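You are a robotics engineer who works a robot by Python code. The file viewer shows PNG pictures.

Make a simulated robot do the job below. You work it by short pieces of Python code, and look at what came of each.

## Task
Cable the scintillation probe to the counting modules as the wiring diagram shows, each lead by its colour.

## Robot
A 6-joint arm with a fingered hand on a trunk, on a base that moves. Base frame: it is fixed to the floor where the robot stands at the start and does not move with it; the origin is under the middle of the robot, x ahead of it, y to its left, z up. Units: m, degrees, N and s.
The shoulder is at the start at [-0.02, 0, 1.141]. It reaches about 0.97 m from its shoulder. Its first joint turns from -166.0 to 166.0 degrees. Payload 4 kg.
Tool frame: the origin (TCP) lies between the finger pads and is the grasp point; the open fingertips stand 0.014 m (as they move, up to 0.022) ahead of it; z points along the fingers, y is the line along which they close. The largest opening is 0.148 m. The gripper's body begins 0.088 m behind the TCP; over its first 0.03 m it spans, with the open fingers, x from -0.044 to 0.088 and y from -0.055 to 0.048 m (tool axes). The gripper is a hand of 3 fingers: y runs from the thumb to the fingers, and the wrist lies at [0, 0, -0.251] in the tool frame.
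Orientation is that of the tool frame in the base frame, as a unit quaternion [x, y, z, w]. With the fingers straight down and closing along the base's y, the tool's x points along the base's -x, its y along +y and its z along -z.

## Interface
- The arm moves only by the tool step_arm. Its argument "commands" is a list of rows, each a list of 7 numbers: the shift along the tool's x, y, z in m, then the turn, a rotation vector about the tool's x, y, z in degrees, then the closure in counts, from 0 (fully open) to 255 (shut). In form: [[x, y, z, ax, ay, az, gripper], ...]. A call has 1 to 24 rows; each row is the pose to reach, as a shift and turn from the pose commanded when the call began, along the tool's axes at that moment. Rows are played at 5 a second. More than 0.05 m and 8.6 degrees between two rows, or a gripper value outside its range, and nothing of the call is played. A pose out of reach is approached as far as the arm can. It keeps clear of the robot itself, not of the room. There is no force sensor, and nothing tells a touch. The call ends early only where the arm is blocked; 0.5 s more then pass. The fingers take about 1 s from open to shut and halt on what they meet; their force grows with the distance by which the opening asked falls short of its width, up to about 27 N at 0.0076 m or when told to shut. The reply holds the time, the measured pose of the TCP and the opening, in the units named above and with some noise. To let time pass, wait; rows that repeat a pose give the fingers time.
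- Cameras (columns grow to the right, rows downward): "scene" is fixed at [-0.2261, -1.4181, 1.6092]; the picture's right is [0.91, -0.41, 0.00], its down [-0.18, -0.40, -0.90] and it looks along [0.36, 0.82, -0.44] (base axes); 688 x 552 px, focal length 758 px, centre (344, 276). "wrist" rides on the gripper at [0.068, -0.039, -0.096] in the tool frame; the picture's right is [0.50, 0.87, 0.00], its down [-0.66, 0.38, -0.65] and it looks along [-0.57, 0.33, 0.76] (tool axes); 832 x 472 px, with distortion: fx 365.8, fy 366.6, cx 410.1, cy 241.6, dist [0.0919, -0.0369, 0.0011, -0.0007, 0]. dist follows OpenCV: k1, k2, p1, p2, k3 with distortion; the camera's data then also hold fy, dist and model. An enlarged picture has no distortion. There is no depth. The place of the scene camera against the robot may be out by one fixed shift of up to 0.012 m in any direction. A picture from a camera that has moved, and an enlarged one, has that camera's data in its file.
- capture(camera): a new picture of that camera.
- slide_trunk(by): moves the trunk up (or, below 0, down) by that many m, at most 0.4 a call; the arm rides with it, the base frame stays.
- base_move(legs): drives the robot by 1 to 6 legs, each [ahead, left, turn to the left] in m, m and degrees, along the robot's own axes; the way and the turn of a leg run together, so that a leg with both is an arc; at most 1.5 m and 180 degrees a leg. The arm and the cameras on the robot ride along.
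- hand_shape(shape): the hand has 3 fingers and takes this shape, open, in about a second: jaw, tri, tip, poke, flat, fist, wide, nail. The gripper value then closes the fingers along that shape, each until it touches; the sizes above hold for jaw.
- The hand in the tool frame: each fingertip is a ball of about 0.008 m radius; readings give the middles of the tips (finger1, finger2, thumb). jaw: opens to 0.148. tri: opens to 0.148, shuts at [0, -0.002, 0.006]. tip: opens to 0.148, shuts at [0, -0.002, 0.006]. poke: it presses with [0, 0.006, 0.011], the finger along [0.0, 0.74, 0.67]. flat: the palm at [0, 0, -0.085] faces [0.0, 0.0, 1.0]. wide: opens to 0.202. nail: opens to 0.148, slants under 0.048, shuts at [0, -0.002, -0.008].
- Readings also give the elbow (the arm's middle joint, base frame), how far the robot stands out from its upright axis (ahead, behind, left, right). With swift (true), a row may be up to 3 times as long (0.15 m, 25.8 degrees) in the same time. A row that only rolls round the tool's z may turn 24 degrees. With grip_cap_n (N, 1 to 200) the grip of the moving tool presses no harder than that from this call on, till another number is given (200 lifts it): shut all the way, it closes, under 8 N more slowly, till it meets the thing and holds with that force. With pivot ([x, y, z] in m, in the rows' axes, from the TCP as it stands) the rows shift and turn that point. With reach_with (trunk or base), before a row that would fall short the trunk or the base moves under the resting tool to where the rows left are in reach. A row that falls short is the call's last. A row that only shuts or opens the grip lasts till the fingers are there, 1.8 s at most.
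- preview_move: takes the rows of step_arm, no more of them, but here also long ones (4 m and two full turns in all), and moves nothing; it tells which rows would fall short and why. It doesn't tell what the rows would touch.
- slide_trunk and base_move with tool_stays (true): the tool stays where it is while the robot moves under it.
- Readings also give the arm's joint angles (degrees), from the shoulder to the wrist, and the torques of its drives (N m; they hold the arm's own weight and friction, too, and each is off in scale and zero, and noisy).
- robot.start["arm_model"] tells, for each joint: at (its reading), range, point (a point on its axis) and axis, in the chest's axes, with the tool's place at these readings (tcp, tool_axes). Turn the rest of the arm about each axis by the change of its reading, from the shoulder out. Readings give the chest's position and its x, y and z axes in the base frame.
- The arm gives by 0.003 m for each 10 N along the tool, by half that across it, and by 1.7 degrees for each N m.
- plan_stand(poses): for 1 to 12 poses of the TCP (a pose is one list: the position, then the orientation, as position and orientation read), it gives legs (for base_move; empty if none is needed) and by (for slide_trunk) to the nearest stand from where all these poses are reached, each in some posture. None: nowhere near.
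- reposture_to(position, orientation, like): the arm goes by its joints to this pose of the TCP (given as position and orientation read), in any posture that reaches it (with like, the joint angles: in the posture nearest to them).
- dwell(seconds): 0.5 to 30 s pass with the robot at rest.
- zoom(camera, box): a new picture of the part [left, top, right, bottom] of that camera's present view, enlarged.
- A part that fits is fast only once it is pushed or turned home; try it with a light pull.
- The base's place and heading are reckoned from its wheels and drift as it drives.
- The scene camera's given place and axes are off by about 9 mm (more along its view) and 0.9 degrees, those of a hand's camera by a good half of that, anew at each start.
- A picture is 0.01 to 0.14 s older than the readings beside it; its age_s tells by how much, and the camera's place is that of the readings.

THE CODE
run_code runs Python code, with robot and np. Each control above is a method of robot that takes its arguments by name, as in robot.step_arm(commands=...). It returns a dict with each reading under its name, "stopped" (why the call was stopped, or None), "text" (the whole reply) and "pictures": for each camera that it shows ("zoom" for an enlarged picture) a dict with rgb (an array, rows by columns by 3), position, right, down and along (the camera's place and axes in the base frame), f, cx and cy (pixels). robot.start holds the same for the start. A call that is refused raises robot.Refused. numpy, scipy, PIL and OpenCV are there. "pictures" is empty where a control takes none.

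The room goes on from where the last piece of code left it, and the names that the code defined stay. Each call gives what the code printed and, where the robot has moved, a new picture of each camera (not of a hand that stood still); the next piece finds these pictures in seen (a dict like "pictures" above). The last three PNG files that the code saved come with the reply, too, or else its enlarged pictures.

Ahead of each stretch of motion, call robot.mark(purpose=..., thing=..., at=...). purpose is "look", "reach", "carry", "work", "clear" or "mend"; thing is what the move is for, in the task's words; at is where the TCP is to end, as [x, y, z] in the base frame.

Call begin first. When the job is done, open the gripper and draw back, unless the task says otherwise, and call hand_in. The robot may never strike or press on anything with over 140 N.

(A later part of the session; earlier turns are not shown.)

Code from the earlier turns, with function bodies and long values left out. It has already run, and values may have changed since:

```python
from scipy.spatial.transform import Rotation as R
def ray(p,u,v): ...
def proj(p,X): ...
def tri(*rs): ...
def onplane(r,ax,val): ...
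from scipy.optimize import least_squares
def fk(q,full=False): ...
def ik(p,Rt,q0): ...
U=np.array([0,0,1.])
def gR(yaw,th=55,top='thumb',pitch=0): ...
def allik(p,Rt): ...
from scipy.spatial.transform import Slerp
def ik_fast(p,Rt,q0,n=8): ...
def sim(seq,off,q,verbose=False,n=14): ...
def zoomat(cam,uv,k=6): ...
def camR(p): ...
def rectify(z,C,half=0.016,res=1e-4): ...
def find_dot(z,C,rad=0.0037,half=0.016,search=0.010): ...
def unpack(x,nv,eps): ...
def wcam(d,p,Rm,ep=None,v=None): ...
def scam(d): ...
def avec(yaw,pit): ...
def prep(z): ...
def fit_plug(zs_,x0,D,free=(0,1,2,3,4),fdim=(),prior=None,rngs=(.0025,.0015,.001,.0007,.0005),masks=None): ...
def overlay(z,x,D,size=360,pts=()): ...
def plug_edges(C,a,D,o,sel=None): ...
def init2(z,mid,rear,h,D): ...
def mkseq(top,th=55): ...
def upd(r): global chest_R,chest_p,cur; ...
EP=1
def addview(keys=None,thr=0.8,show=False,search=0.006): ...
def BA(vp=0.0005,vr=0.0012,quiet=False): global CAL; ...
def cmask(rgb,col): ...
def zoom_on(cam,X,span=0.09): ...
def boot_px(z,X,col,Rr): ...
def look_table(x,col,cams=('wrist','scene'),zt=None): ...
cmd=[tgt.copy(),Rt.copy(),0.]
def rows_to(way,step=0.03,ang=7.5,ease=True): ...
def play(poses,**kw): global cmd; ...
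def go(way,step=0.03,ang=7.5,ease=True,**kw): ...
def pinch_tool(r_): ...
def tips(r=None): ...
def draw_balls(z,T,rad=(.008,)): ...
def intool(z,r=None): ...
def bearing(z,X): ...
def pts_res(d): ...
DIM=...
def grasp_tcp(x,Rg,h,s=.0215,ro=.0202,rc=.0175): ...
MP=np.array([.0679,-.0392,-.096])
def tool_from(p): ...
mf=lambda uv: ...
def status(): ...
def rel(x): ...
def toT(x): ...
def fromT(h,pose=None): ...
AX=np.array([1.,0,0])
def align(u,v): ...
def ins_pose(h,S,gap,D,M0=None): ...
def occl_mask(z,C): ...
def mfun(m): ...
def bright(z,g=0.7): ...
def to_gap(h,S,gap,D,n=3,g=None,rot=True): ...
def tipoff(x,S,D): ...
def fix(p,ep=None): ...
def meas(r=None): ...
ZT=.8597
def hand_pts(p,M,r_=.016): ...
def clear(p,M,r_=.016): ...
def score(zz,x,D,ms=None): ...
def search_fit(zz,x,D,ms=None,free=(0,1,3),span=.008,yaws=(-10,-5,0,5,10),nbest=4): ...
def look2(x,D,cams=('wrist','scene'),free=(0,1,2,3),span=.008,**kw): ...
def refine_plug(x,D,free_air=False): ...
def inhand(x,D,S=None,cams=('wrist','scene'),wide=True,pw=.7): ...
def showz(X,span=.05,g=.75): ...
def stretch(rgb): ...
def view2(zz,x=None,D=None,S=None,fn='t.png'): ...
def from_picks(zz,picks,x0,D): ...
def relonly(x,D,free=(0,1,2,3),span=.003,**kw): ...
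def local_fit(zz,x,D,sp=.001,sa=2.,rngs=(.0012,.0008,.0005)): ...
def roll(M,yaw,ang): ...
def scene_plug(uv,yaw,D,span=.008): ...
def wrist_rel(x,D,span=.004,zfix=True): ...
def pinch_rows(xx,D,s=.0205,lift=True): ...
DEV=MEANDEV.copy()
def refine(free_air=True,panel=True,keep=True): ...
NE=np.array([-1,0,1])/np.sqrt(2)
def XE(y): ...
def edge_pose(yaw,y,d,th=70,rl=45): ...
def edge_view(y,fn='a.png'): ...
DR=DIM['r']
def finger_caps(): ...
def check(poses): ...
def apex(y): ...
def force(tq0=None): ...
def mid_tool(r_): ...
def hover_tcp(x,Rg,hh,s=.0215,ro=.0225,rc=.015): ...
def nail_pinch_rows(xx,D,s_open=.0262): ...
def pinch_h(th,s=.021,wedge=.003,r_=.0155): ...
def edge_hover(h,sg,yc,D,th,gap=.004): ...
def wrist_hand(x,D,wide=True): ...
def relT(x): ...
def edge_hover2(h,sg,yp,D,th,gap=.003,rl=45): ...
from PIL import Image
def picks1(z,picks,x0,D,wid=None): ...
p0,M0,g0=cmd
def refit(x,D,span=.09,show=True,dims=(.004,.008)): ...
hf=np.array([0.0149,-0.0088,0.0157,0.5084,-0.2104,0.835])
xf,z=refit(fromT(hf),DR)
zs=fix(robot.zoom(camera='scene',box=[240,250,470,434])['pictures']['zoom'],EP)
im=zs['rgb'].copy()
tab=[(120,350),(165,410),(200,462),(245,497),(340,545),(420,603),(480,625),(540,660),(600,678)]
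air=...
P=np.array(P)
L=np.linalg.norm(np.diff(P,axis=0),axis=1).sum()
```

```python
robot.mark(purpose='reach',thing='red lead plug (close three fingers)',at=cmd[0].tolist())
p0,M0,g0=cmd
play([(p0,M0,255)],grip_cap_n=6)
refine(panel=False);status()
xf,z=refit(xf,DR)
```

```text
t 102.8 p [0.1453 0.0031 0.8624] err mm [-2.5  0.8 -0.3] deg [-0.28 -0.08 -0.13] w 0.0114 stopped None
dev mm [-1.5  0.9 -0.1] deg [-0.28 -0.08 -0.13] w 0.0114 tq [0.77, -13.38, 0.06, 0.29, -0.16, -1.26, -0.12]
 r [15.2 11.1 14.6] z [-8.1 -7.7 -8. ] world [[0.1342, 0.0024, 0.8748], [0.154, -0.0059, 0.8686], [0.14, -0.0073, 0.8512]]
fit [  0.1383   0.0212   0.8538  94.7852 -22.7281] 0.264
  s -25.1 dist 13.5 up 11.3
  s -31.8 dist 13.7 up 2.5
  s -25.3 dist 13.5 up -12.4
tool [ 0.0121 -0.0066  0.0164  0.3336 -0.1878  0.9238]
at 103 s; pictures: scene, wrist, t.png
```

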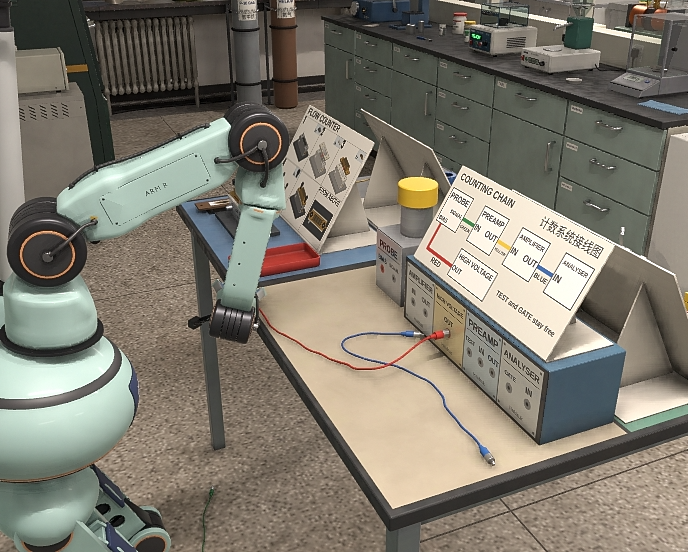

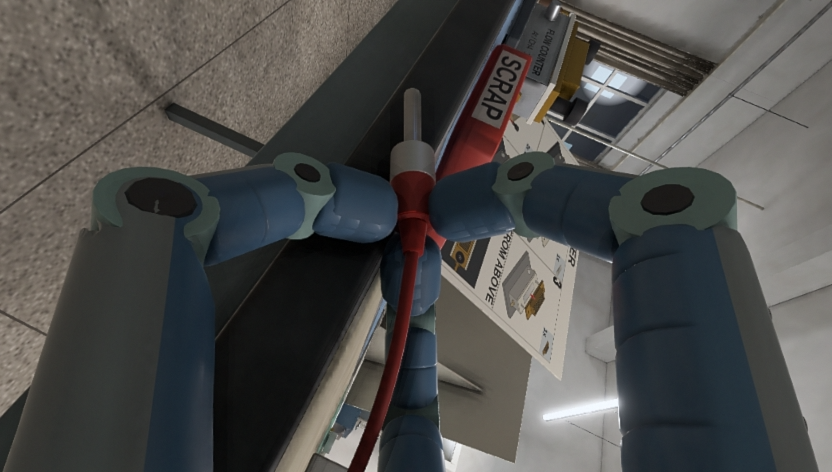

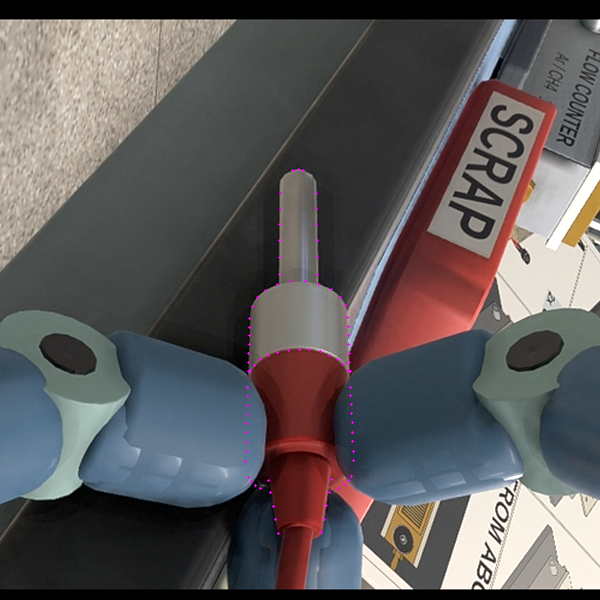

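```python
h=toT(xf);S=CAL['F']['bias']
pi_,Mi=ins_pose(h,S,.014,DR,gR(0,85,'f1'));pi_=pi_-DEV
print(pi_,Mi[:,2])
p0,M0,_=cmd
sl=Slerp([0,1],R.from_matrix([M0,Mi]))
way=[(p0+NE*.012+U*.012,M0,255),(np.array([.19,-.01,.935]),sl(.35).as_matrix(),255),(pi_+[-.07,.01,.02],sl(.9).as_matrix(),255),(pi_+[-.02,0,.002],Mi,255),(pi_,Mi,255)]
rows=rows_to(way,step=.022,ang=6);print(len(rows));check(rows)
def lowest(p,M,r_=.014):
    H=hand_pts(p+DEV,M,r_);o={}
    for k,v in H.items():
        o[k]=round(1e3*min(np.hypot(max(0,XE(c[1])-c[0]),max(0,c[2]-ZT))-rr for c,rr in v))
    return o
for p,M,g in rows[::2]+rows[-1:]:print(np.round(p,3),lowest(p,M),clear(p,M))
```

```text
[ 0.3832 -0.0965  0.9109] [ 0.9238 -0.3265 -0.1999]
24
end q [-26.  53. 115.  46. -76.  52.] margin [136.  62.   1.  92.   2. 116.] min|j6| 76.0 max step 8.0
[0.14  0.002 0.88 ] {'f1tip': 23, 'f1k1': 42, 'f1k2': 71, 'f2tip': 13, 'f2k1': 17, 'f2k2': 30, 'thtip': 4, 'thk1': 7, 'thk2': 20, 'cam': 105, 'palm': 22, 'wrist': 68} {}
[0.143 0.002 0.9  ] {'f1tip': 41, 'f1k1': 57, 'f1k2': 86, 'f2tip': 33, 'f2k1': 36, 'f2k2': 47, 'thtip': 18, 'thk1': 12, 'thk2': 23, 'cam': 116, 'palm': 40, 'wrist': 91} {}
[ 0.155 -0.001  0.918] {'f1tip': 58, 'f1k1': 70, 'f1k2': 96, 'f2tip': 51, 'f2k1': 51, 'f2k2': 59, 'thtip': 35, 'thk1': 23, 'thk2': 23, 'cam': 119, 'palm': 50, 'wrist': 108} {}
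[ 0.173 -0.005  0.931] {'f1tip': 72, 'f1k1': 82, 'f1k2': 104, 'f2tip': 63, 'f2k1': 61, 'f2k2': 67, 'thtip': 48, 'thk1': 34, 'thk2': 23, 'cam': 116, 'palm': 54, 'wrist': 119} {}
[ 0.192 -0.011  0.935] {'f1tip': 77, 'f1k1': 88, 'f1k2': 107, 'f2tip': 66, 'f2k1': 63, 'f2k2': 66, 'thtip': 53, 'thk1': 39, 'thk2': 24, 'cam': 106, 'palm': 52, 'wrist': 124} {}
[ 0.21  -0.02   0.935] {'f1tip': 78, 'f1k1': 90, 'f1k2': 109, 'f2tip': 65, 'f2k1': 60, 'f2k2': 60, 'thtip': 54, 'thk1': 39, 'thk2': 24, 'cam': 95, 'palm': 46, 'wrist': 125} {}
[ 0.231 -0.036  0.934] {'f1tip': 78, 'f1k1': 91, 'f1k2': 110, 'f2tip': 63, 'f2k1': 57, 'f2k2': 55, 'thtip': 54, 'thk1': 40, 'thk2': 25, 'cam': 86, 'palm': 41, 'wrist': 121} {}
[ 0.253 -0.053  0.934] {'f1tip': 78, 'f1k1': 92, 'f1k2': 112, 'f2tip': 61, 'f2k1': 53, 'f2k2': 50, 'thtip': 54, 'thk1': 41, 'thk2': 28, 'cam': 85, 'palm': 38, 'wrist': 112} {}
[ 0.277 -0.07   0.933] {'f1tip': 77, 'f1k1': 92, 'f1k2': 113, 'f2tip': 59, 'f2k1': 50, 'f2k2': 46, 'thtip': 54, 'thk1': 41, 'thk2': 30, 'cam': 91, 'palm': 39, 'wrist': 99} {}
[ 0.303 -0.083  0.932] {'f1tip': 76, 'f1k1': 92, 'f1k2': 114, 'f2tip': 57, 'f2k1': 47, 'f2k2': 43, 'thtip': 54, 'thk1': 42, 'thk2': 33, 'cam': 99, 'palm': 42, 'wrist': 83} {}
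[ 0.332 -0.092  0.925] {'f1tip': 69, 'f1k1': 86, 'f1k2': 109, 'f2tip': 49, 'f2k1': 40, 'f2k2': 35, 'thtip': 47, 'thk1': 37, 'thk2': 30, 'cam': 100, 'palm': 39, 'wrist': 64} {}
[ 0.366 -0.097  0.913] {'f1tip': 56, 'f1k1': 74, 'f1k2': 98, 'f2tip': 36, 'f2k1': 27, 'f2k2': 22, 'thtip': 35, 'thk1': 26, 'thk2': 21, 'cam': 94, 'palm': 30, 'wrist': 46} {}
[ 0.383 -0.097  0.911] {'f1tip': 55, 'f1k1': 72, 'f1k2': 97, 'f2tip': 34, 'f2k1': 25, 'f2k2': 20, 'thtip': 34, 'thk1': 24, 'thk2': 19, 'cam': 93, 'palm': 28, 'wrist': 43} {}
at 103 s; pictures: none, as the robot has not moved
```

```python
for w2,u2,w3,u3 in(((.21,.02,.935),.3,(.32,-.05,.935),.8),((.22,.01,.94),.25,(.33,-.06,.935),.75),((.23,.0,.94),.25,(.33,-.07,.935),.7)):
    way=[(p0+NE*.012+U*.012+[0,.004,0],M0,255),(np.array(w2),sl(u2).as_matrix(),255),(np.array(w3),sl(u3).as_matrix(),255),(pi_+[-.015,0,.002],Mi,255),(pi_,Mi,255)]
    rows=rows_to(way,step=.024,ang=6.5);print(len(rows));Q=check(rows);print(np.round(Q[:,3]),np.round(Q[:,5]))
    print(min(min(lowest(p,M).values()) for p,M,g in rows[2:]))
```

```text
21
end q [-26.  53. 115.  46. -76.  52.] margin [136.  64.   5.  93.  11. 118.] min|j6| 76.0 max step 8.0
[137. 139. 141. 142. 142. 142. 142. 141. 141. 140. 139. 138. 136. 134. 133. 130. 128. 125. 122. 119. 115.] [ -78.  -81.  -85.  -88.  -92.  -95.  -98. -101. -103. -104. -104. -103. -101.  -99.  -96.  -92.  -89.  -86.  -82.  -79.  -76.]
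12
21
end q [-26.  53. 115.  46. -76.  52.] margin [137.  65.   6.  93.  15. 118.] min|j6| 76.0 max step 7.0
[137. 139. 140. 141. 140. 140. 139. 139. 138. 137. 136. 135. 134. 132. 131. 129. 127. 125. 122. 119. 115.] [ -78.  -81.  -84.  -86.  -89.  -91.  -94.  -97.  -99. -100. -100. -100.  -98.  -96.  -94.  -91.  -88.  -85.  -82.  -79.  -76.]
14
21
end q [-26.  53. 115.  46. -76.  52.] margin [137.  65.   7.  93.  16. 118.] min|j6| 76.0 max step 7.0
[137. 139. 140. 140. 139. 138. 138. 137. 137. 136. 135. 135. 133. 132. 131. 129. 127. 125. 122. 119. 115.] [-78. -81. -83. -86. -87. -89. -92. -95. -97. -98. -99. -99. -98. -96. -94. -91. -89. -86. -82. -79. -76.]
12
at 103 s; pictures: none, as the robot has not moved
```

```python
w2,u2,w3,u3=(.22,.01,.94),.25,(.33,-.06,.935),.75
way=[(p0+NE*.012+U*.012+[0,.004,0],M0,255),(np.array(w2),sl(u2).as_matrix(),255),(np.array(w3),sl(u3).as_matrix(),255),(pi_+[-.015,0,.002],Mi,255),(pi_,Mi,255)]
robot.mark(purpose='carry',thing='red lead plug to PROBE BIAS',at=pi_.tolist())
go(way,step=.024,ang=6.5,grip_cap_n=6)
refine();status();tq0=np.array(cur['joint torques'])
x=fromT(h);zz=showz(x[:3],.08);view2(zz,x,DR,S)
```

```text
t 108.1 p [ 0.3827 -0.0955  0.9107] err mm [-0.5  1.  -0.2] deg [ 0.05 -0.16 -0.07] w 0.0106 stopped None
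view ['bias', 'signal', 'amp_in', 'amp_out', 'pre_in', 'pre_out', 's_amp_bl', 's_amp_br', 's_hv_br', 's_pre_bl']
corr mm [-0.53 -0.22 -0.09] deg [-0.15 -0.07 -0.06] rms 0.074 dev [-1.1  0.6 -0. ]
dev mm [-1.1  0.6 -0. ] deg [-0.1  -0.23 -0.13] w 0.0106 tq [-0.44, -15.65, 0.19, -3.37, -0.28, -1.15, -0.08]
 r [13.9 10.9 13.1] z [-7.6 -8.7 -8.2] world [[0.3774, -0.0951, 0.926], [0.37, -0.1016, 0.9073], [0.3771, -0.0822, 0.9058]]
at 108 s; pictures: scene, wrist, t.png
```

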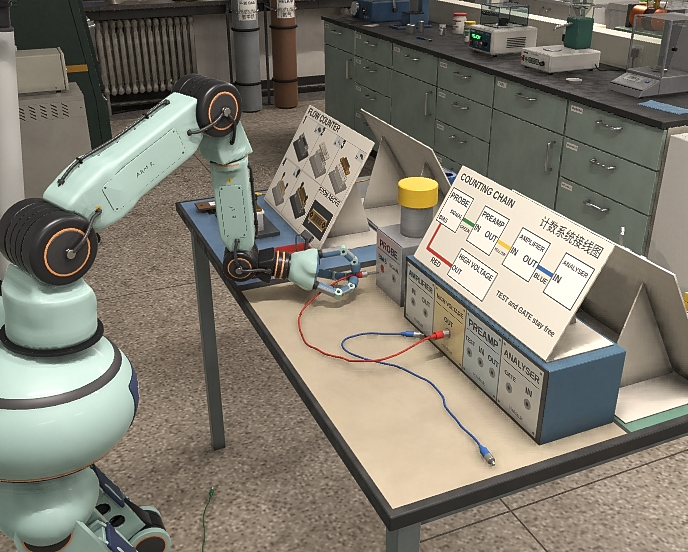

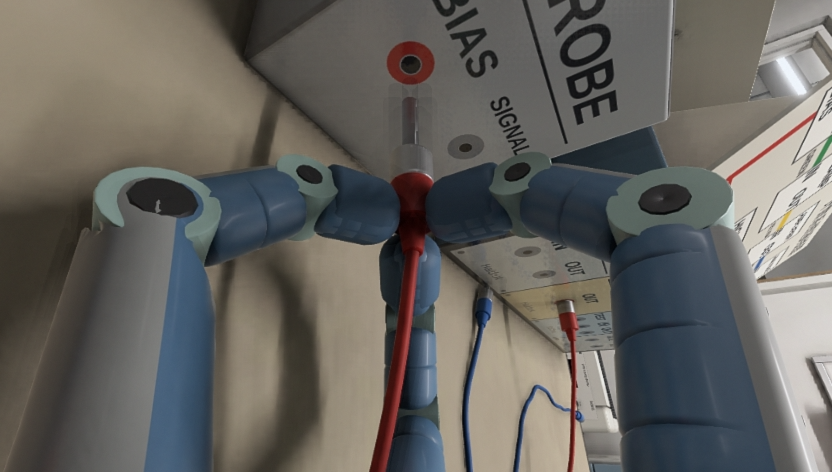

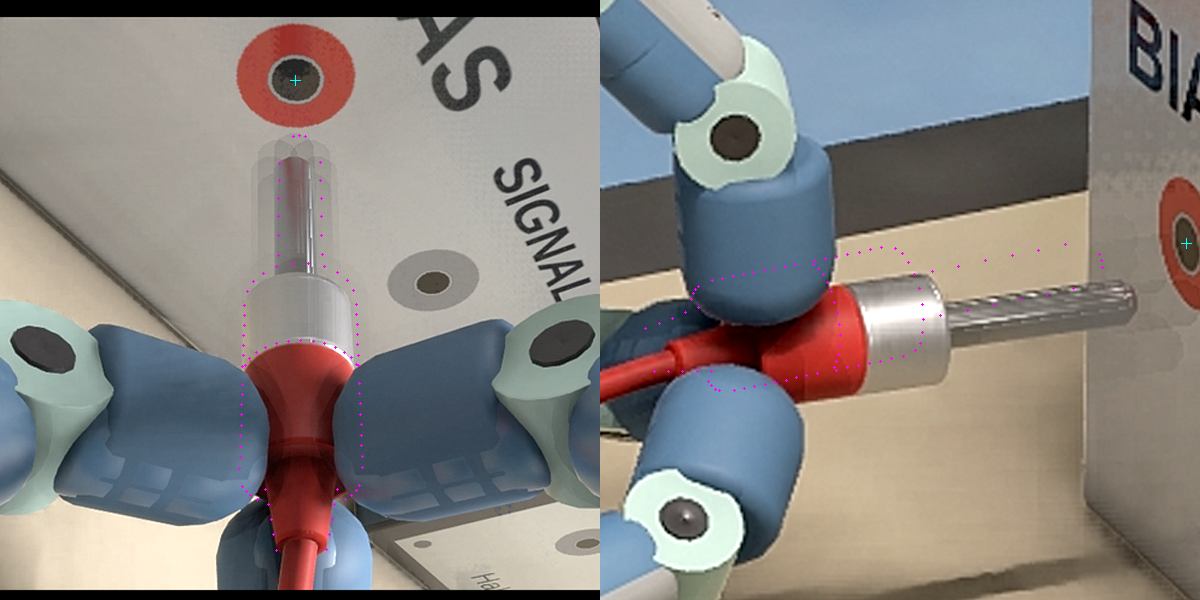

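```python
def picks2(zz,picks,x0):
    def res(x):
        a=avec(*x[3:]);r=[]
        for iz,s,uv in picks:
            z=zz[iz];X=x[:3]+a*s;r+=list((proj(z,X)[0]-np.array(uv))*((X-z['position'])@z['along'])/z['f']/.0003)
        return np.r_[r,(x[3:]-x0[3:])/40]
    s=least_squares(res,x0,x_scale='jac');print('picks',s.x,np.round(s.fun,1));return s.x
xp=picks2(zz,[(0,.0275,(293,167)),(0,0,(298,298)),(0,-.0375,(299,535)),(1,.029,(536,298)),(1,0,(338,324)),(1,-.0375,(75,358))],x)
x=local_fit(zz,xp,DR);view2(zz,x,DR,S);tipoff(x,S,DR);h=toT(x);print(h)
```

```text
picks [ 0.4064 -0.0941  0.9118 -2.997  -2.2172] [ 0.3  0.  -1.   0.6  0.5 -0.4  0.4 -0.3 -0.4 -0.2  0.1  0.1 -0.1 -0.1]
local [ 0.4051 -0.0945  0.9116 -2.1907 -2.3318] 0.114 0.197
  s -28.2 dist 13.4 up 13.3
  s -34.6 dist 10.1 up -5.6
  s -28.2 dist 13.1 up -6.9
tip - socket mm [-11.37  -5.37  -3.97] yaw,pitch [-2.2 -2.3]
[ 0.0087 -0.0053  0.0206  0.28   -0.1799  0.943 ]
at 108 s; pictures: t.png
```

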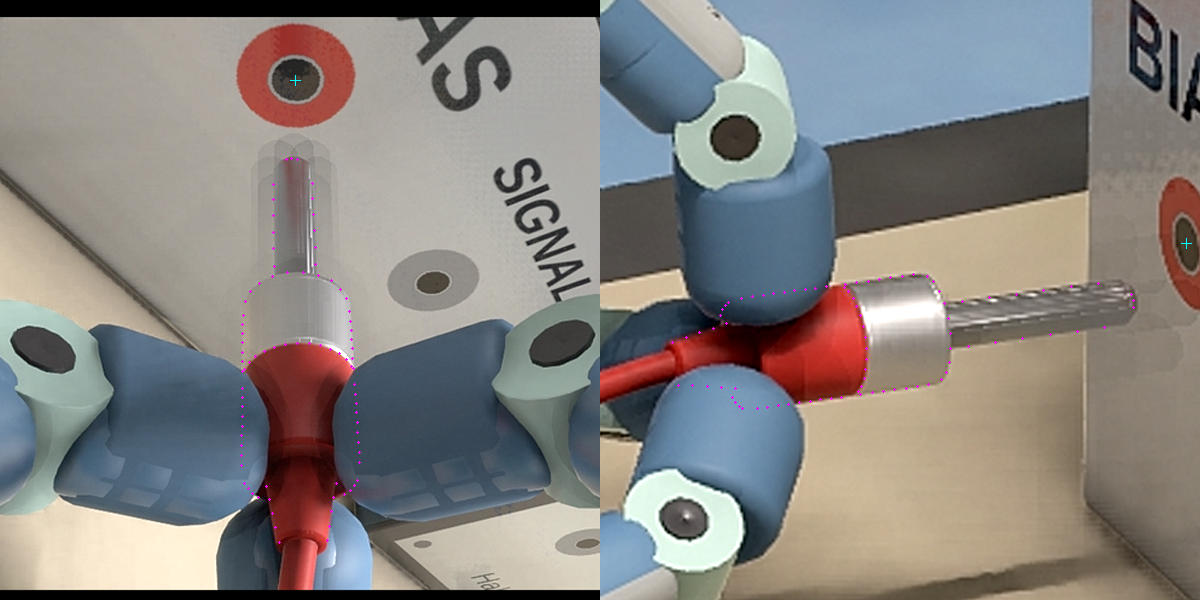

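```python
rows=to_gap(h,S,.002,DR,n=4)
robot.mark(purpose='carry',thing='red lead plug to PROBE BIAS',at=rows[-1][0].tolist())
play(rows)
refine();status()
x=fromT(h);zz=showz(x[:3]+AX*.005,.08);x=local_fit(zz,x,DR);view2(zz,x,DR,S);tipoff(x,S,DR)
```

```text
t 109.2 p [ 0.3925 -0.0932  0.9125] err mm [-0.1 -0.1 -0.3] deg [-0.08  0.15  0.03] w 0.0106 stopped None
view ['amp_in', 'amp_out', 's_amp_bl', 's_amp_br', 's_hv_br', 's_pre_bl']
corr mm [-0.93  0.68 -0.3 ] deg [-0.03 -0.02 -0.  ] rms 0.132 dev [-1.   0.5 -0.5]
dev mm [-1.   0.5 -0.5] deg [-0.11  0.13  0.02] w 0.0106 tq [-0.42, -15.46, -0.04, -3.35, -0.25, -1.22, -0.05]
 r [13.9 10.9 13.1] z [-7.6 -8.7 -8.2] world [[0.3863, -0.092, 0.9271], [0.3798, -0.0988, 0.9083], [0.3862, -0.0792, 0.9069]]
local [ 0.4146 -0.0905  0.9136  0.0502 -0.3551] 0.196 0.198
  s -28.3 dist 13.4 up 13.3
  s -34.7 dist 10.0 up -5.6
  s -28.4 dist 13.2 up -6.9
tip - socket mm [-1.8  -0.21 -0.9 ] yaw,pitch [ 0.1 -0.4]
at 109 s; pictures: scene, wrist, t.png
```

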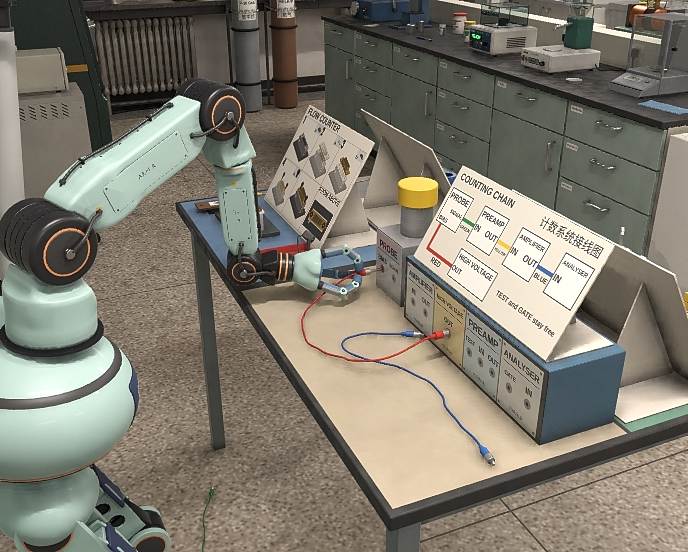

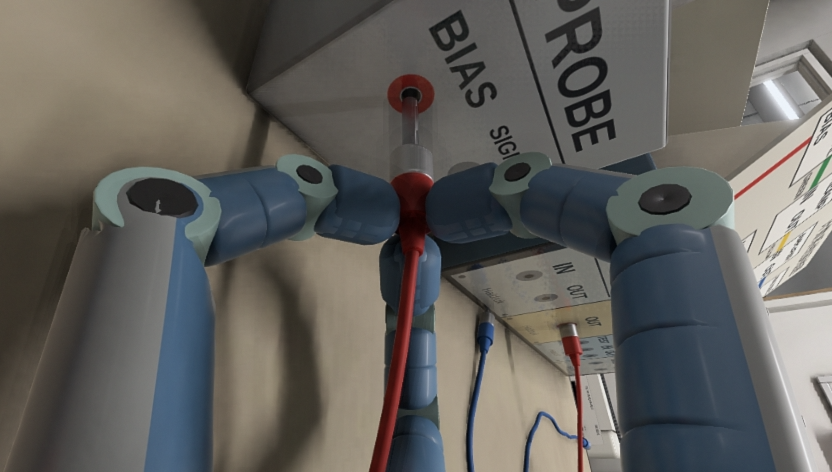

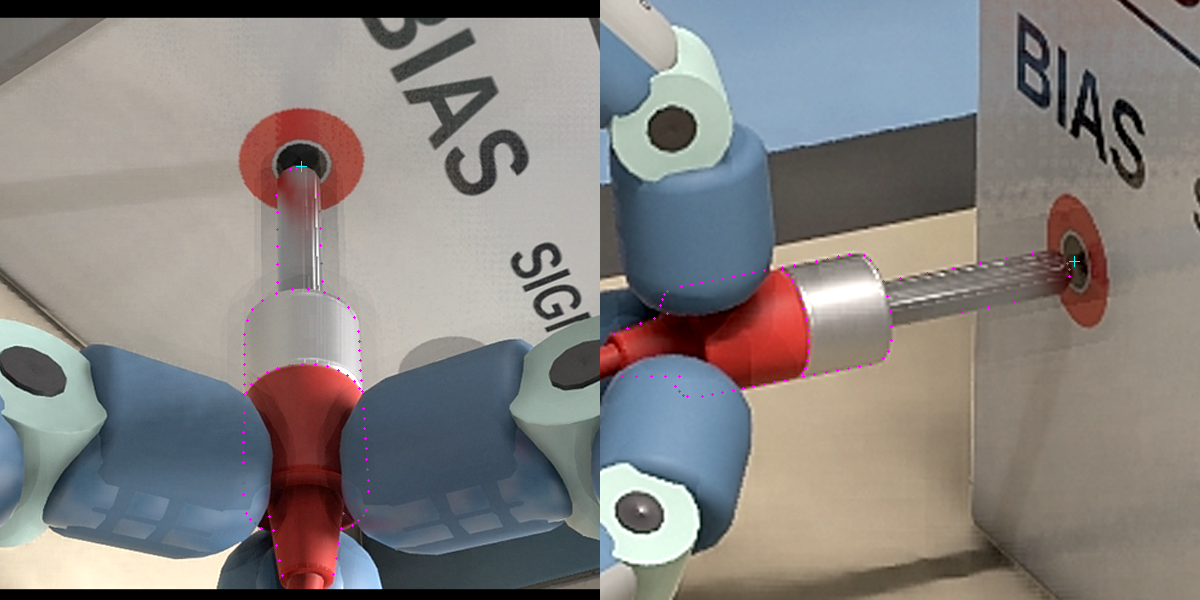

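```python
tq0=np.array(cur['joint torques']);h=toT(x)
p0,M0,g0=cmd;c=np.array([0,.0004,.0009])
robot.mark(purpose='work',thing='red lead plug into PROBE BIAS',at=(p0+c+AX*.018).tolist())
play([(p0+c+AX*d,M0,g0) for d in(.0005,.002,.005,.009,.014,.018)])
refine(free_air=False);status();force(tq0)
x=fromT(h);zz=showz(x[:3],.08);x=local_fit(zz,x,DR);view2(zz,x,DR,S);tipoff(x,S,DR)
```

```text
t 110.9 p [ 0.409  -0.0919  0.9129] err mm [-1.7  0.8 -0.8] deg [-0.17  0.21  0.08] w 0.0106 stopped None
view ['amp_in', 'amp_out', 's_amp_bl', 's_amp_br']
corr mm [-0.36 -0.21  0.56] deg [-0.01 -0.03 -0.03] rms 0.154 dev [-2.1  0.6 -0.2]
dev mm [-2.1  0.6 -0.2] deg [-0.18  0.18  0.06] w 0.0106 tq [-0.26, -16.32, 0.1, -4.24, -0.42, -1.43, 0.01]
 r [13.9 11.  13.3] z [-7.6 -8.4 -8.9] world [[0.4033, -0.0915, 0.9284], [0.397, -0.0982, 0.9089], [0.4025, -0.0784, 0.9081]]
force on world N [2.  0.  0.6]
local [ 0.4309 -0.09    0.9148 -0.4241 -1.0521] 0.181 0.197
  s -27.9 dist 13.2 up 13.1
  s -33.7 dist 10.7 up -6.5
  s -28.4 dist 13.5 up -7.2
tip - socket mm [14.55  0.01 -0.12] yaw,pitch [-0.4 -1.1]
at 111 s; pictures: scene, wrist, t.png
```

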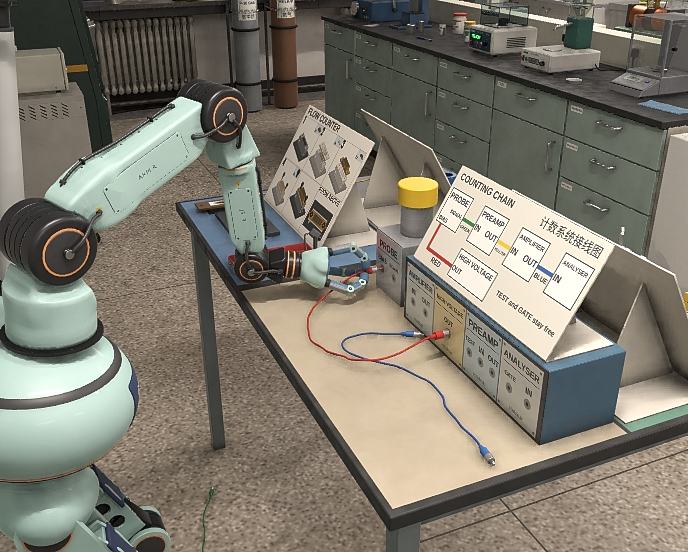

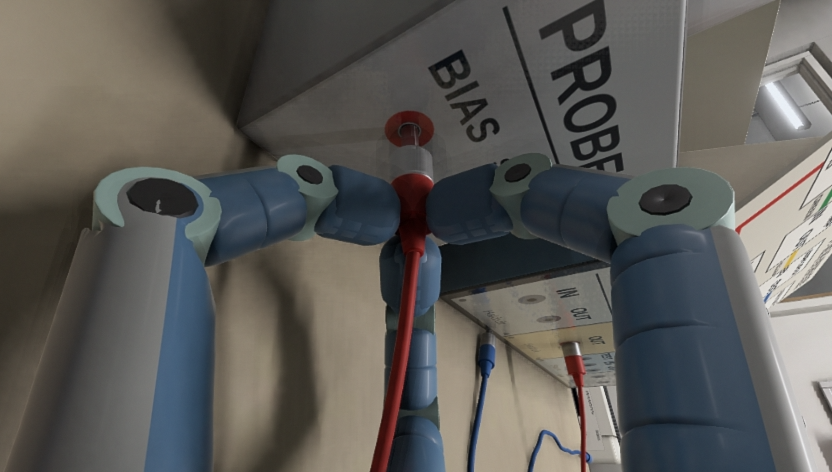

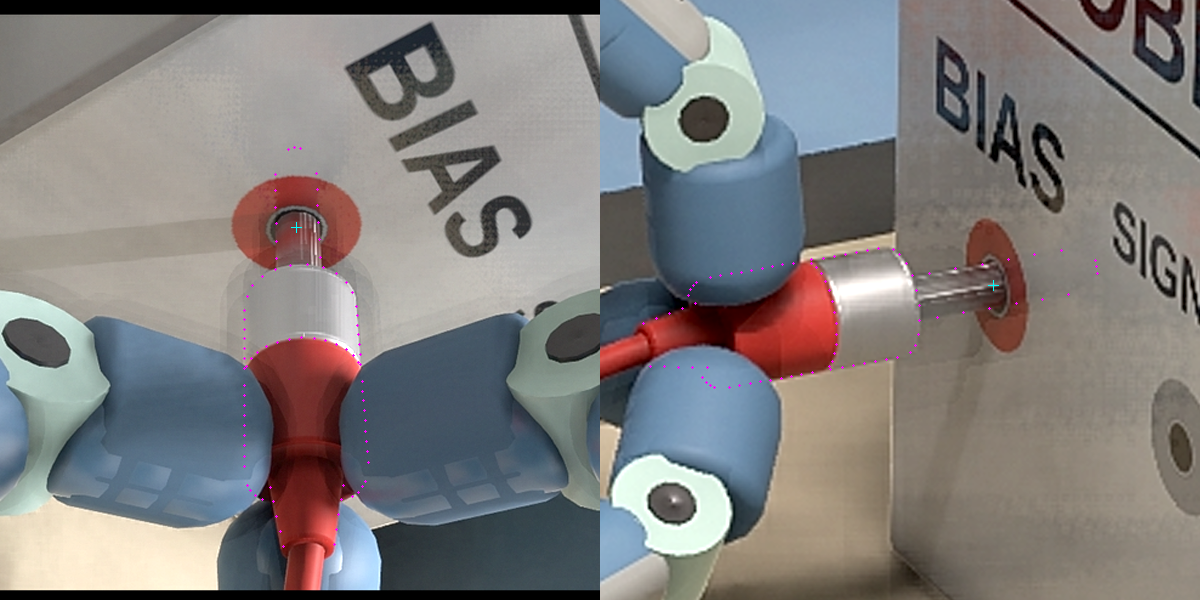

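```python
p0,M0,g0=cmd
robot.mark(purpose='work',thing='red lead plug into PROBE BIAS',at=(p0+AX*.017).tolist())
play([(p0+AX*d,M0,255) for d in(.002,.005,.008,.011,.014,.017)],grip_cap_n=22)
refine(free_air=False);status();force(tq0)
x=np.r_[S-AX*.003,0,0];zz=showz(x[:3]-AX*.008,.07);x=local_fit(zz,x,DR,sp=.003,rngs=(.002,.0012,.0008,.0005));view2(zz,x,DR,S);tipoff(x,S,DR)
```

```text
t 112.4 p [ 0.4231 -0.0917  0.913 ] err mm [-4.6  1.  -0.7] deg [-0.09  0.29  0.18] w 0.0094 stopped None
view []
dev mm [-4.6  1.  -0.7] deg [-0.09  0.29  0.18] w 0.0094 tq [1.36, -17.68, -0.14, -7.89, -0.86, -1.66, -0.1]
 r [13.9 11.4 13.3] z [-7.6 -8.9 -8.9] world [[0.4178, -0.0911, 0.9279], [0.4109, -0.0987, 0.9097], [0.4169, -0.0779, 0.9077]]
force on world N [12.7 -1.1 -0.1]
local [ 0.4449 -0.0891  0.9144 -0.1901 -0.9716] 0.114 0.192
  s -27.4 dist 13.2 up 13.0
  s -33.9 dist 11.0 up -5.3
  s -28.0 dist 13.3 up -7.2
tip - socket mm [28.56  0.99 -0.4 ] yaw,pitch [-0.2 -1. ]
at 112 s; pictures: scene, wrist, t.png
```

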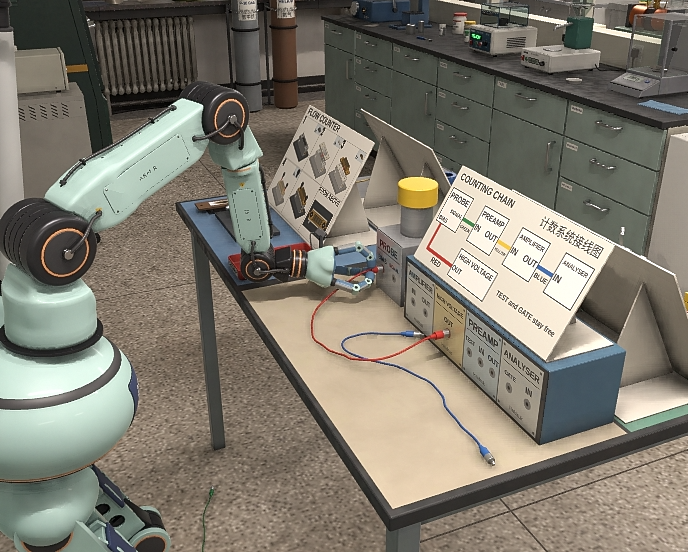

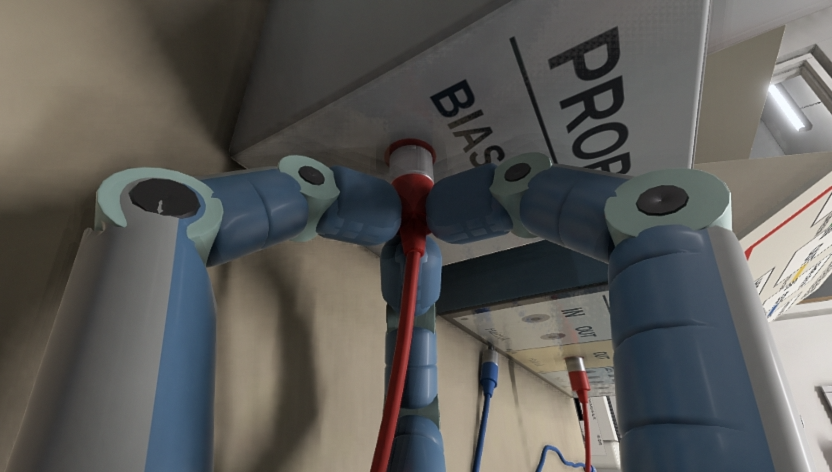

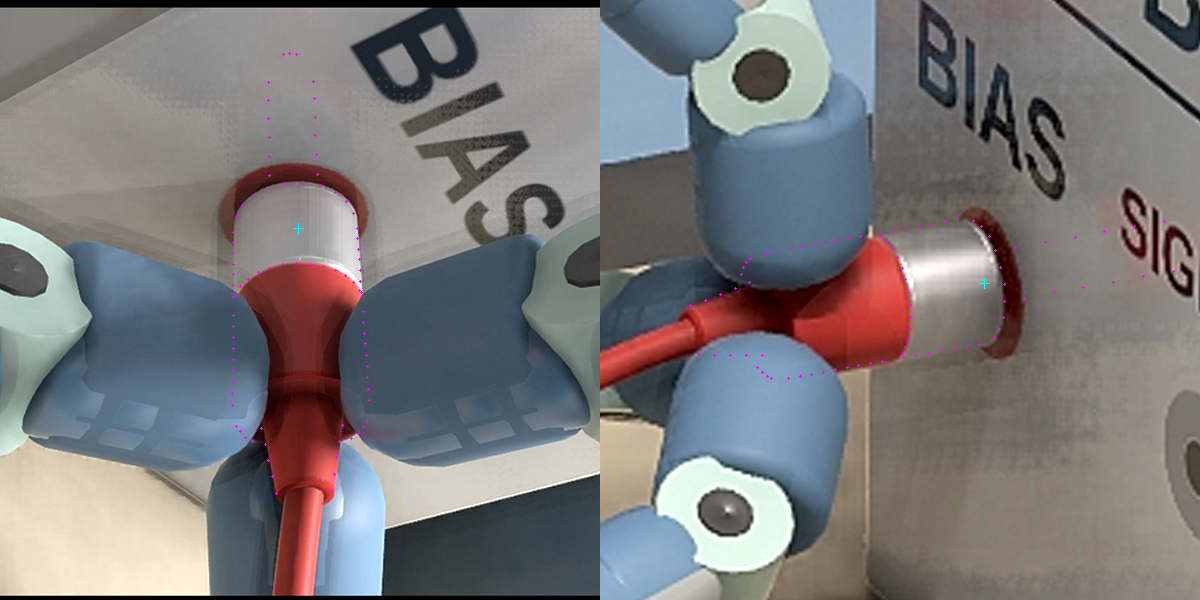

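```python
p0,M0,g0=cmd
play([(p0+AX*d,M0,255) for d in(.002,.004)])
refine(free_air=False);status();force(tq0)
x=np.r_[S+AX*.0003,0,0];zz=showz(x[:3]-AX*.008,.07);x=local_fit(zz,x,DR,sp=.003,rngs=(.002,.0012,.0008,.0005));view2(zz,None,DR,S);tipoff(x,S,DR)
```

```text
t 113.0 p [ 0.424  -0.0924  0.9138] err mm [-7.7  0.3  0.1] deg [-0.18  0.32  0.07] w 0.0095 stopped None
view ['amp_in', 's_amp_bl', 's_amp_br']
corr mm [-0.45  0.45 -0.51] deg [-0.02 -0.01 -0.01] rms 0.18 dev [-8.2  0.7 -0.4]
dev mm [-8.2  0.7 -0.4] deg [-0.2   0.31  0.06] w 0.0095 tq [1.07, -18.71, 0.1, -10.74, -1.39, -1.79, -0.05]
 r [14.2 11.7 12.4] z [-8.2 -8.4 -8.8] world [[0.4179, -0.0906, 0.9286], [0.4117, -0.0994, 0.9097], [0.4173, -0.079, 0.9083]]
force on world N [19.4 -0.3 -0.2]
local [ 0.4459 -0.09    0.9145  0.0483 -1.1824] 0.189 0.201
  s -28.3 dist 13.5 up 13.5
  s -34.1 dist 10.8 up -5.5
  s -28.5 dist 12.9 up -6.8
tip - socket mm [29.51  0.26 -0.44] yaw,pitch [ 0.  -1.2]
at 113 s; pictures: scene, wrist, t.png
```

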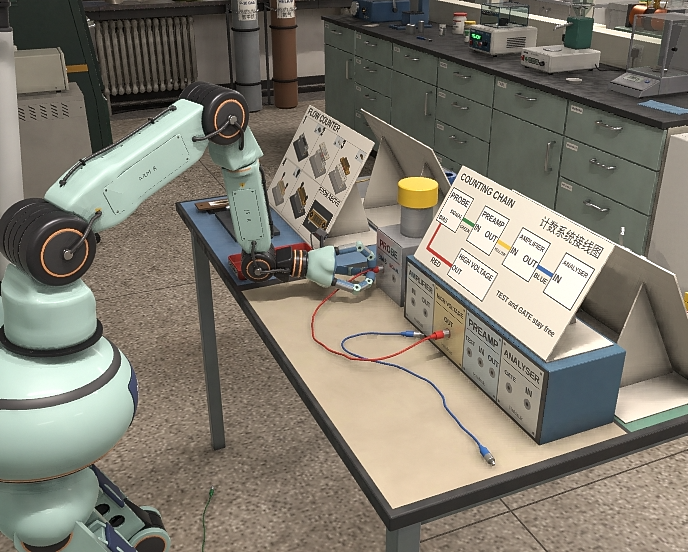

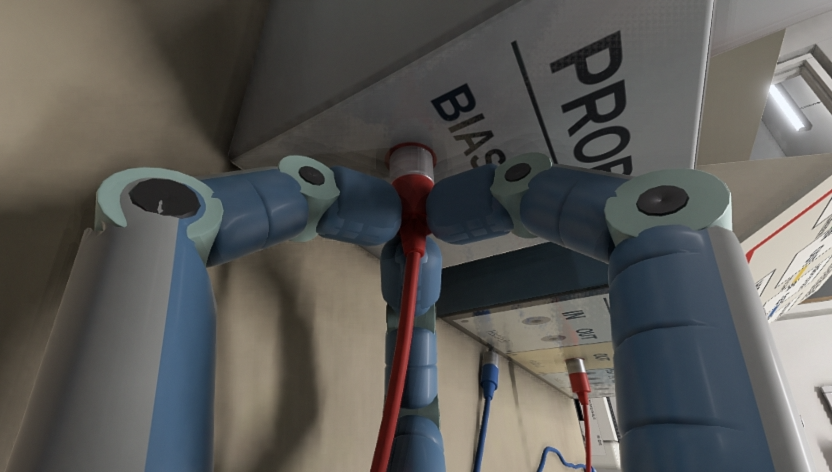

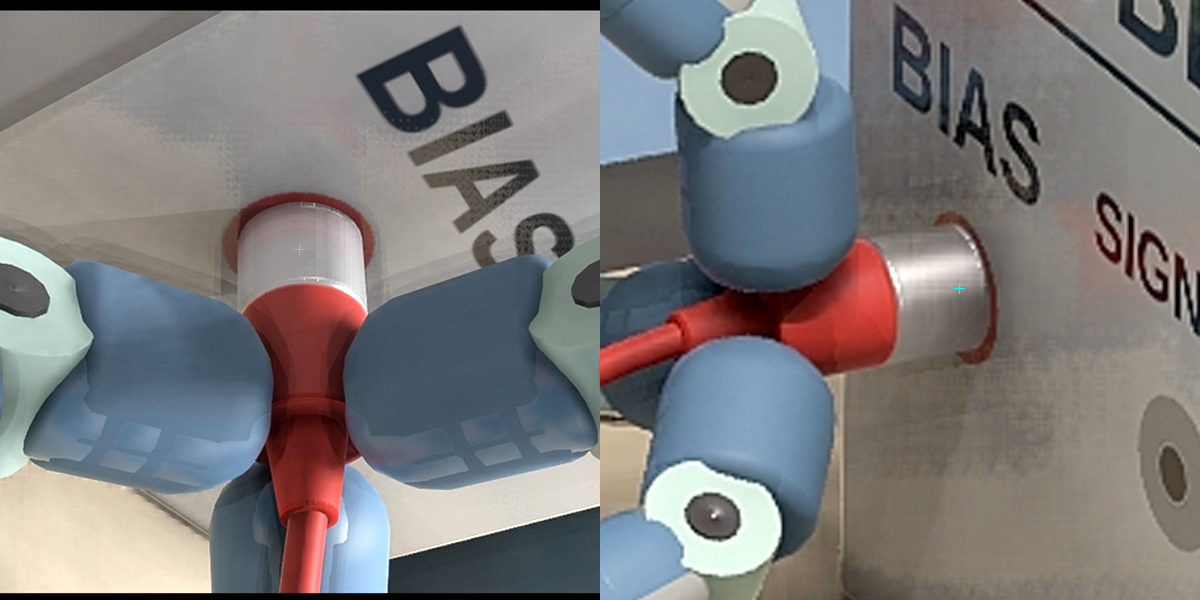

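```python
D=DIM['b']
xb=scene_plug((489,455),-89,D);print(xb)
for dyaw in(0,10,20,30,-15):
  for th in(30,40):
    Rg=gR(xb[3]+dyaw,th,'f1');t=hover_tcp(xb,Rg,.009,s=.018)
    print(dyaw,th,np.round(t,4),clear(t+DEV,Rg,.0225))
zs=fix(robot.zoom(camera='scene',box=[330,380,600,545])['pictures']['zoom'],EP);Image.fromarray(zs['rgb']).resize((zs['rgb'].shape[1]*2,zs['rgb'].shape[0]*2),Image.LANCZOS).save('t.png')
```

```text
fit [  0.3384  -0.6801   0.8658 -96.66     0.    ] score 0.296
[  0.3384  -0.6801   0.8658 -96.66     0.    ]
0 30 [ 0.3406 -0.6738  0.8671] {'cam': -4}
0 40 [ 0.3405 -0.6743  0.8695] {'cam': -4}
10 30 [ 0.3424 -0.6739  0.8671] {'cam': -4}
10 40 [ 0.3425 -0.6743  0.8695] {'cam': -4}
20 30 [ 0.3443 -0.6736  0.8671] {'cam': -3}
20 40 [ 0.3444 -0.6741  0.8695] {'cam': 1}
30 30 [ 0.3461 -0.673   0.8671] {'cam': 3}
30 40 [ 0.3463 -0.6734  0.8695] {'cam': 11}
-15 30 [ 0.3378 -0.6731  0.8671] {'cam': 5}
-15 40 [ 0.3377 -0.6736  0.8695] {'thk2': 24, 'cam': -4, 'palm': 23, 'wrist': 9}
at 113 s; pictures: a.png, t.png
```

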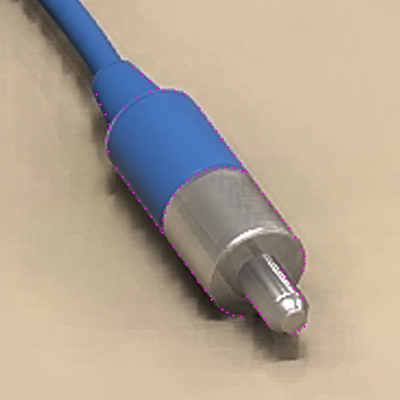

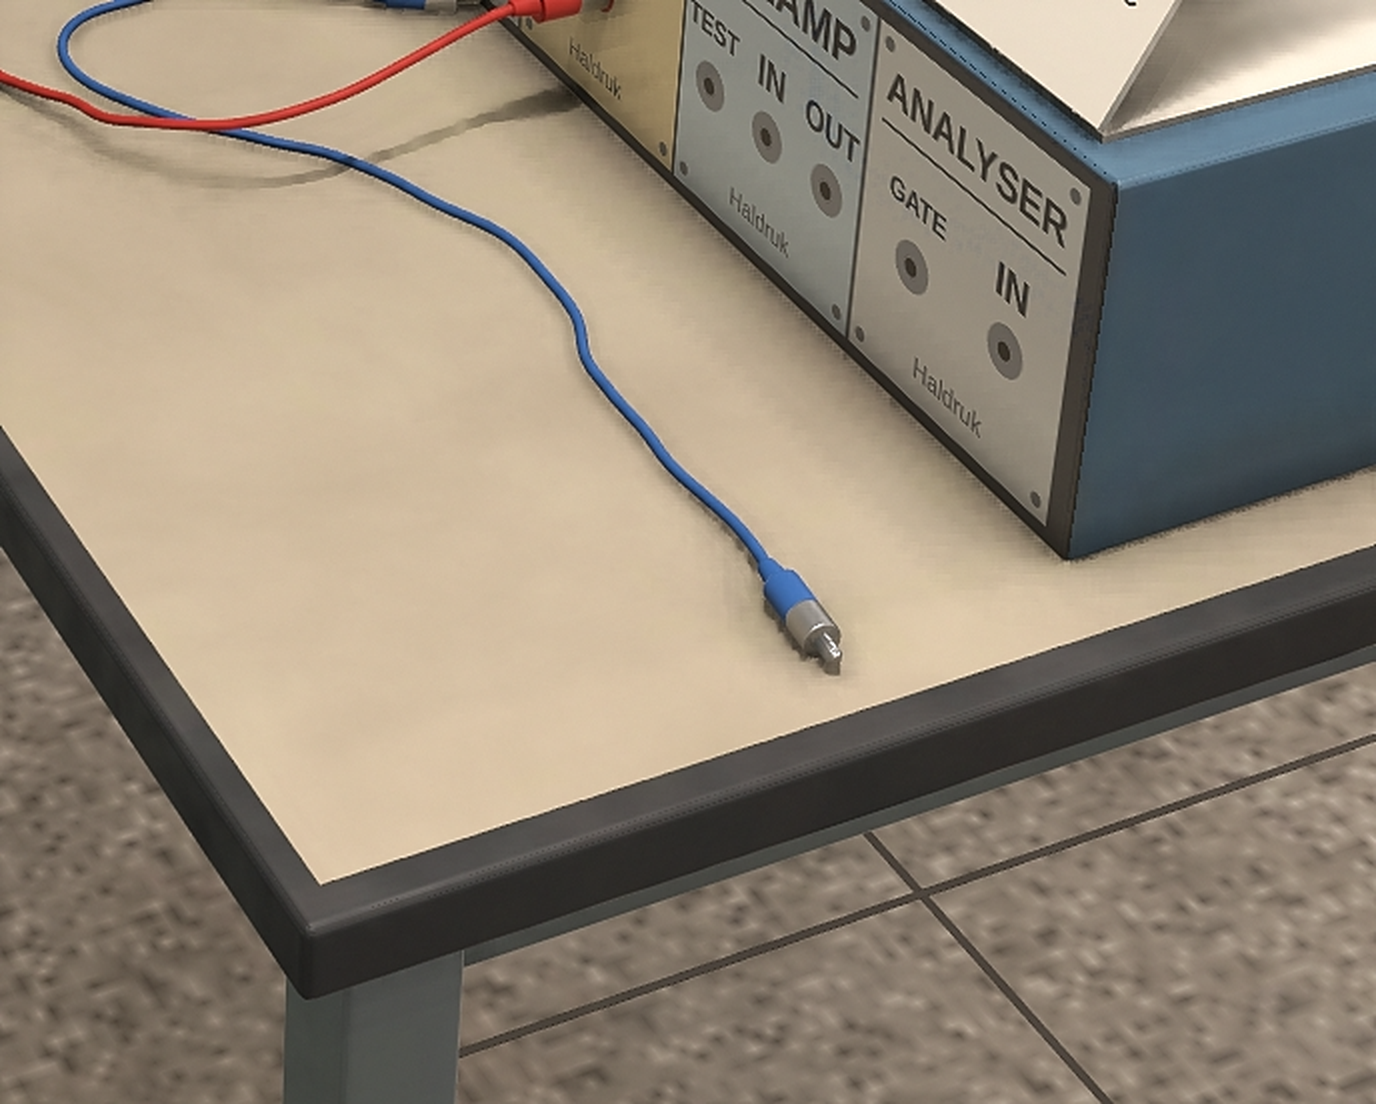

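```python
q0=np.array(cur['joint angles'])
def endq(p,M,via=None):
    global cmd
    way=(via or [])+[(p,M,205)]
    return check(rows_to(way,step=.03,ang=7.5))
pb,Mb,_=cmd
for top,dyaw,th in(('f1',-20,30),('f1',-25,28),('f1',-30,28),('thumb',0,30),('thumb',0,35)):
    Rg=gR(xb[3]+dyaw,th,top);t=hover_tcp(xb,gR(xb[3]+dyaw,th,'f1'),.009,s=.018)
    sl=Slerp([0,1],R.from_matrix([Mb,Rg]))
    print(top,dyaw,th,np.round(t,4),clear(t+DEV,Rg,.0225),'cam',np.round(t+Rg@MP,3))
    endq(t,Rg,[(pb+[-.06,0,.04],Mb,205),(np.array([.28,-.4,1.0]),sl(.6).as_matrix(),205),(t+[-.02,0,.05],Rg,205)])
```

```text
f1 -20 30 [ 0.337  -0.6728  0.8671] {'cam': 10, 'wrist': 22} cam [ 0.404 -0.691  0.97 ]
end q [ 30.  73.  33. 151. -69. -23.] margin [133.  45.  19.  13.  37. 117.] min|j6| 40.0 max step 9.0
f1 -25 28 [ 0.3362 -0.6722  0.8666] {'cam': 21, 'palm': 23, 'wrist': 20} cam [ 0.4   -0.699  0.97 ]
end q [ 30.  79.  21. 155. -77. -23.] margin [133.  39.  19.   9.  37. 117.] min|j6| 41.0 max step 12.0
f1 -30 28 [ 0.3355 -0.6717  0.8666] {'palm': 20, 'wrist': 13} cam [ 0.396 -0.704  0.97 ]
end q [ 31.  67.  44. 155. -68. -13.] margin [132.  42.  21.   9.  35. 117.] min|j6| 43.0 max step 22.0
thumb 0 30 [ 0.3406 -0.6738  0.8671] {} cam [ 0.275 -0.652  0.97 ]
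end q [ 31.  63.  55. 147. -49.  87.] margin [132.  55.  27.  16.  28.  61.] min|j6| 46.0 max step 8.0
thumb 0 35 [ 0.3405 -0.6741  0.8683] {} cam [ 0.276 -0.643  0.969]
end q [ 29.  62.  58. 139. -48.  94.] margin [133.  56.  27.  25.  26.  57.] min|j6| 46.0 max step 7.0
at 113 s; pictures: none, as the robot has not moved
```

```python
TOP='thumb'
def pair(): return {'thumb':(0,1,2),'f1':(1,2,0),'f2':(2,0,1)}[TOP]
def topv(): return {'thumb':np.array([0,-1.,0]),'f1':np.array([.866,.5,0]),'f2':np.array([-.866,.5,0])}[TOP]
def mid_tool(r_): return -topv()*r_/2+np.array([0,0,-.0085])
def pmid():
    T=tips();i,j,k=pair();return (T[i]+T[j])/2,(T[i]-T[j])/np.linalg.norm(T[i]-T[j])
def relT(x):
    h=toT(x);a=h[3:];t=topv();u=t-a*(t@a);u/=np.linalg.norm(u);l=np.cross(u,a);o=[]
    for f in np.array(cur['fingertips']):d=f-h[:3];o.append('s %.1f up %.1f lat %.1f'%(d@a*1e3,d@u*1e3,d@l*1e3))
    print('  ',' | '.join(o),' theta %.1f yaw %.1f'%(np.degrees(np.arctan2(a[2],a@t)),np.degrees(np.arcsin(a@np.cross(U,t)))))
pb,Mb,_=cmd
robot.mark(purpose='clear',thing='red lead plug in PROBE BIAS (light pull, let go)',at=(pb+[-.05,0,.03]).tolist())
play([(pb-AX*.004,Mb,255),(pb-AX*.0085,Mb,255)]);force(tq0)
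Rg=gR(xb[3],30,TOP);t=hover_tcp(xb,Rg,.023,s=.0205);sl=Slerp([0,1],R.from_matrix([Mb,Rg]))
rel_rows=[(pb-AX*.0075,Mb,228),(pb-AX*.009,Mb,205),(pb-AX*.02+U*.004,Mb,205)]
play(rel_rows)
way=[(pb+[-.055,0,.035],sl(.04).as_matrix(),205),(np.array([.29,-.36,1.0]),sl(.55).as_matrix(),205),(t+[-.012,.015,.05],sl(.97).as_matrix(),205),(t,Rg,205)]
rows=rows_to(way,step=.04,ang=7.5);check(rows);print(len(rows),[clear(p,M,.0225) for p,M,g in rows if clear(p,M,.0225)],min(min(lowest(p,M,.0225).values()) for p,M,g in rows[2:-3]))
```

```text
t 113.9 p [ 0.4229 -0.0915  0.9136] err mm [-0.3  1.2 -0.1] deg [-0.11  0.1   0.07] w 0.0085 stopped None
force on world N [ 0.3 -1.2 -0.5]
t 115.5 p [ 0.4104 -0.0931  0.9166] err mm [-1.2 -0.4 -1.1] deg [-0.11  0.09  0.11] w 0.0273 stopped None
end q [ 31.  61.  57. 148. -49.  86.] margin [132.  57.  29.  16.  28.  62.] min|j6| 47.0 max step 7.0
27 [] 55
at 115 s; pictures: scene, wrist
```

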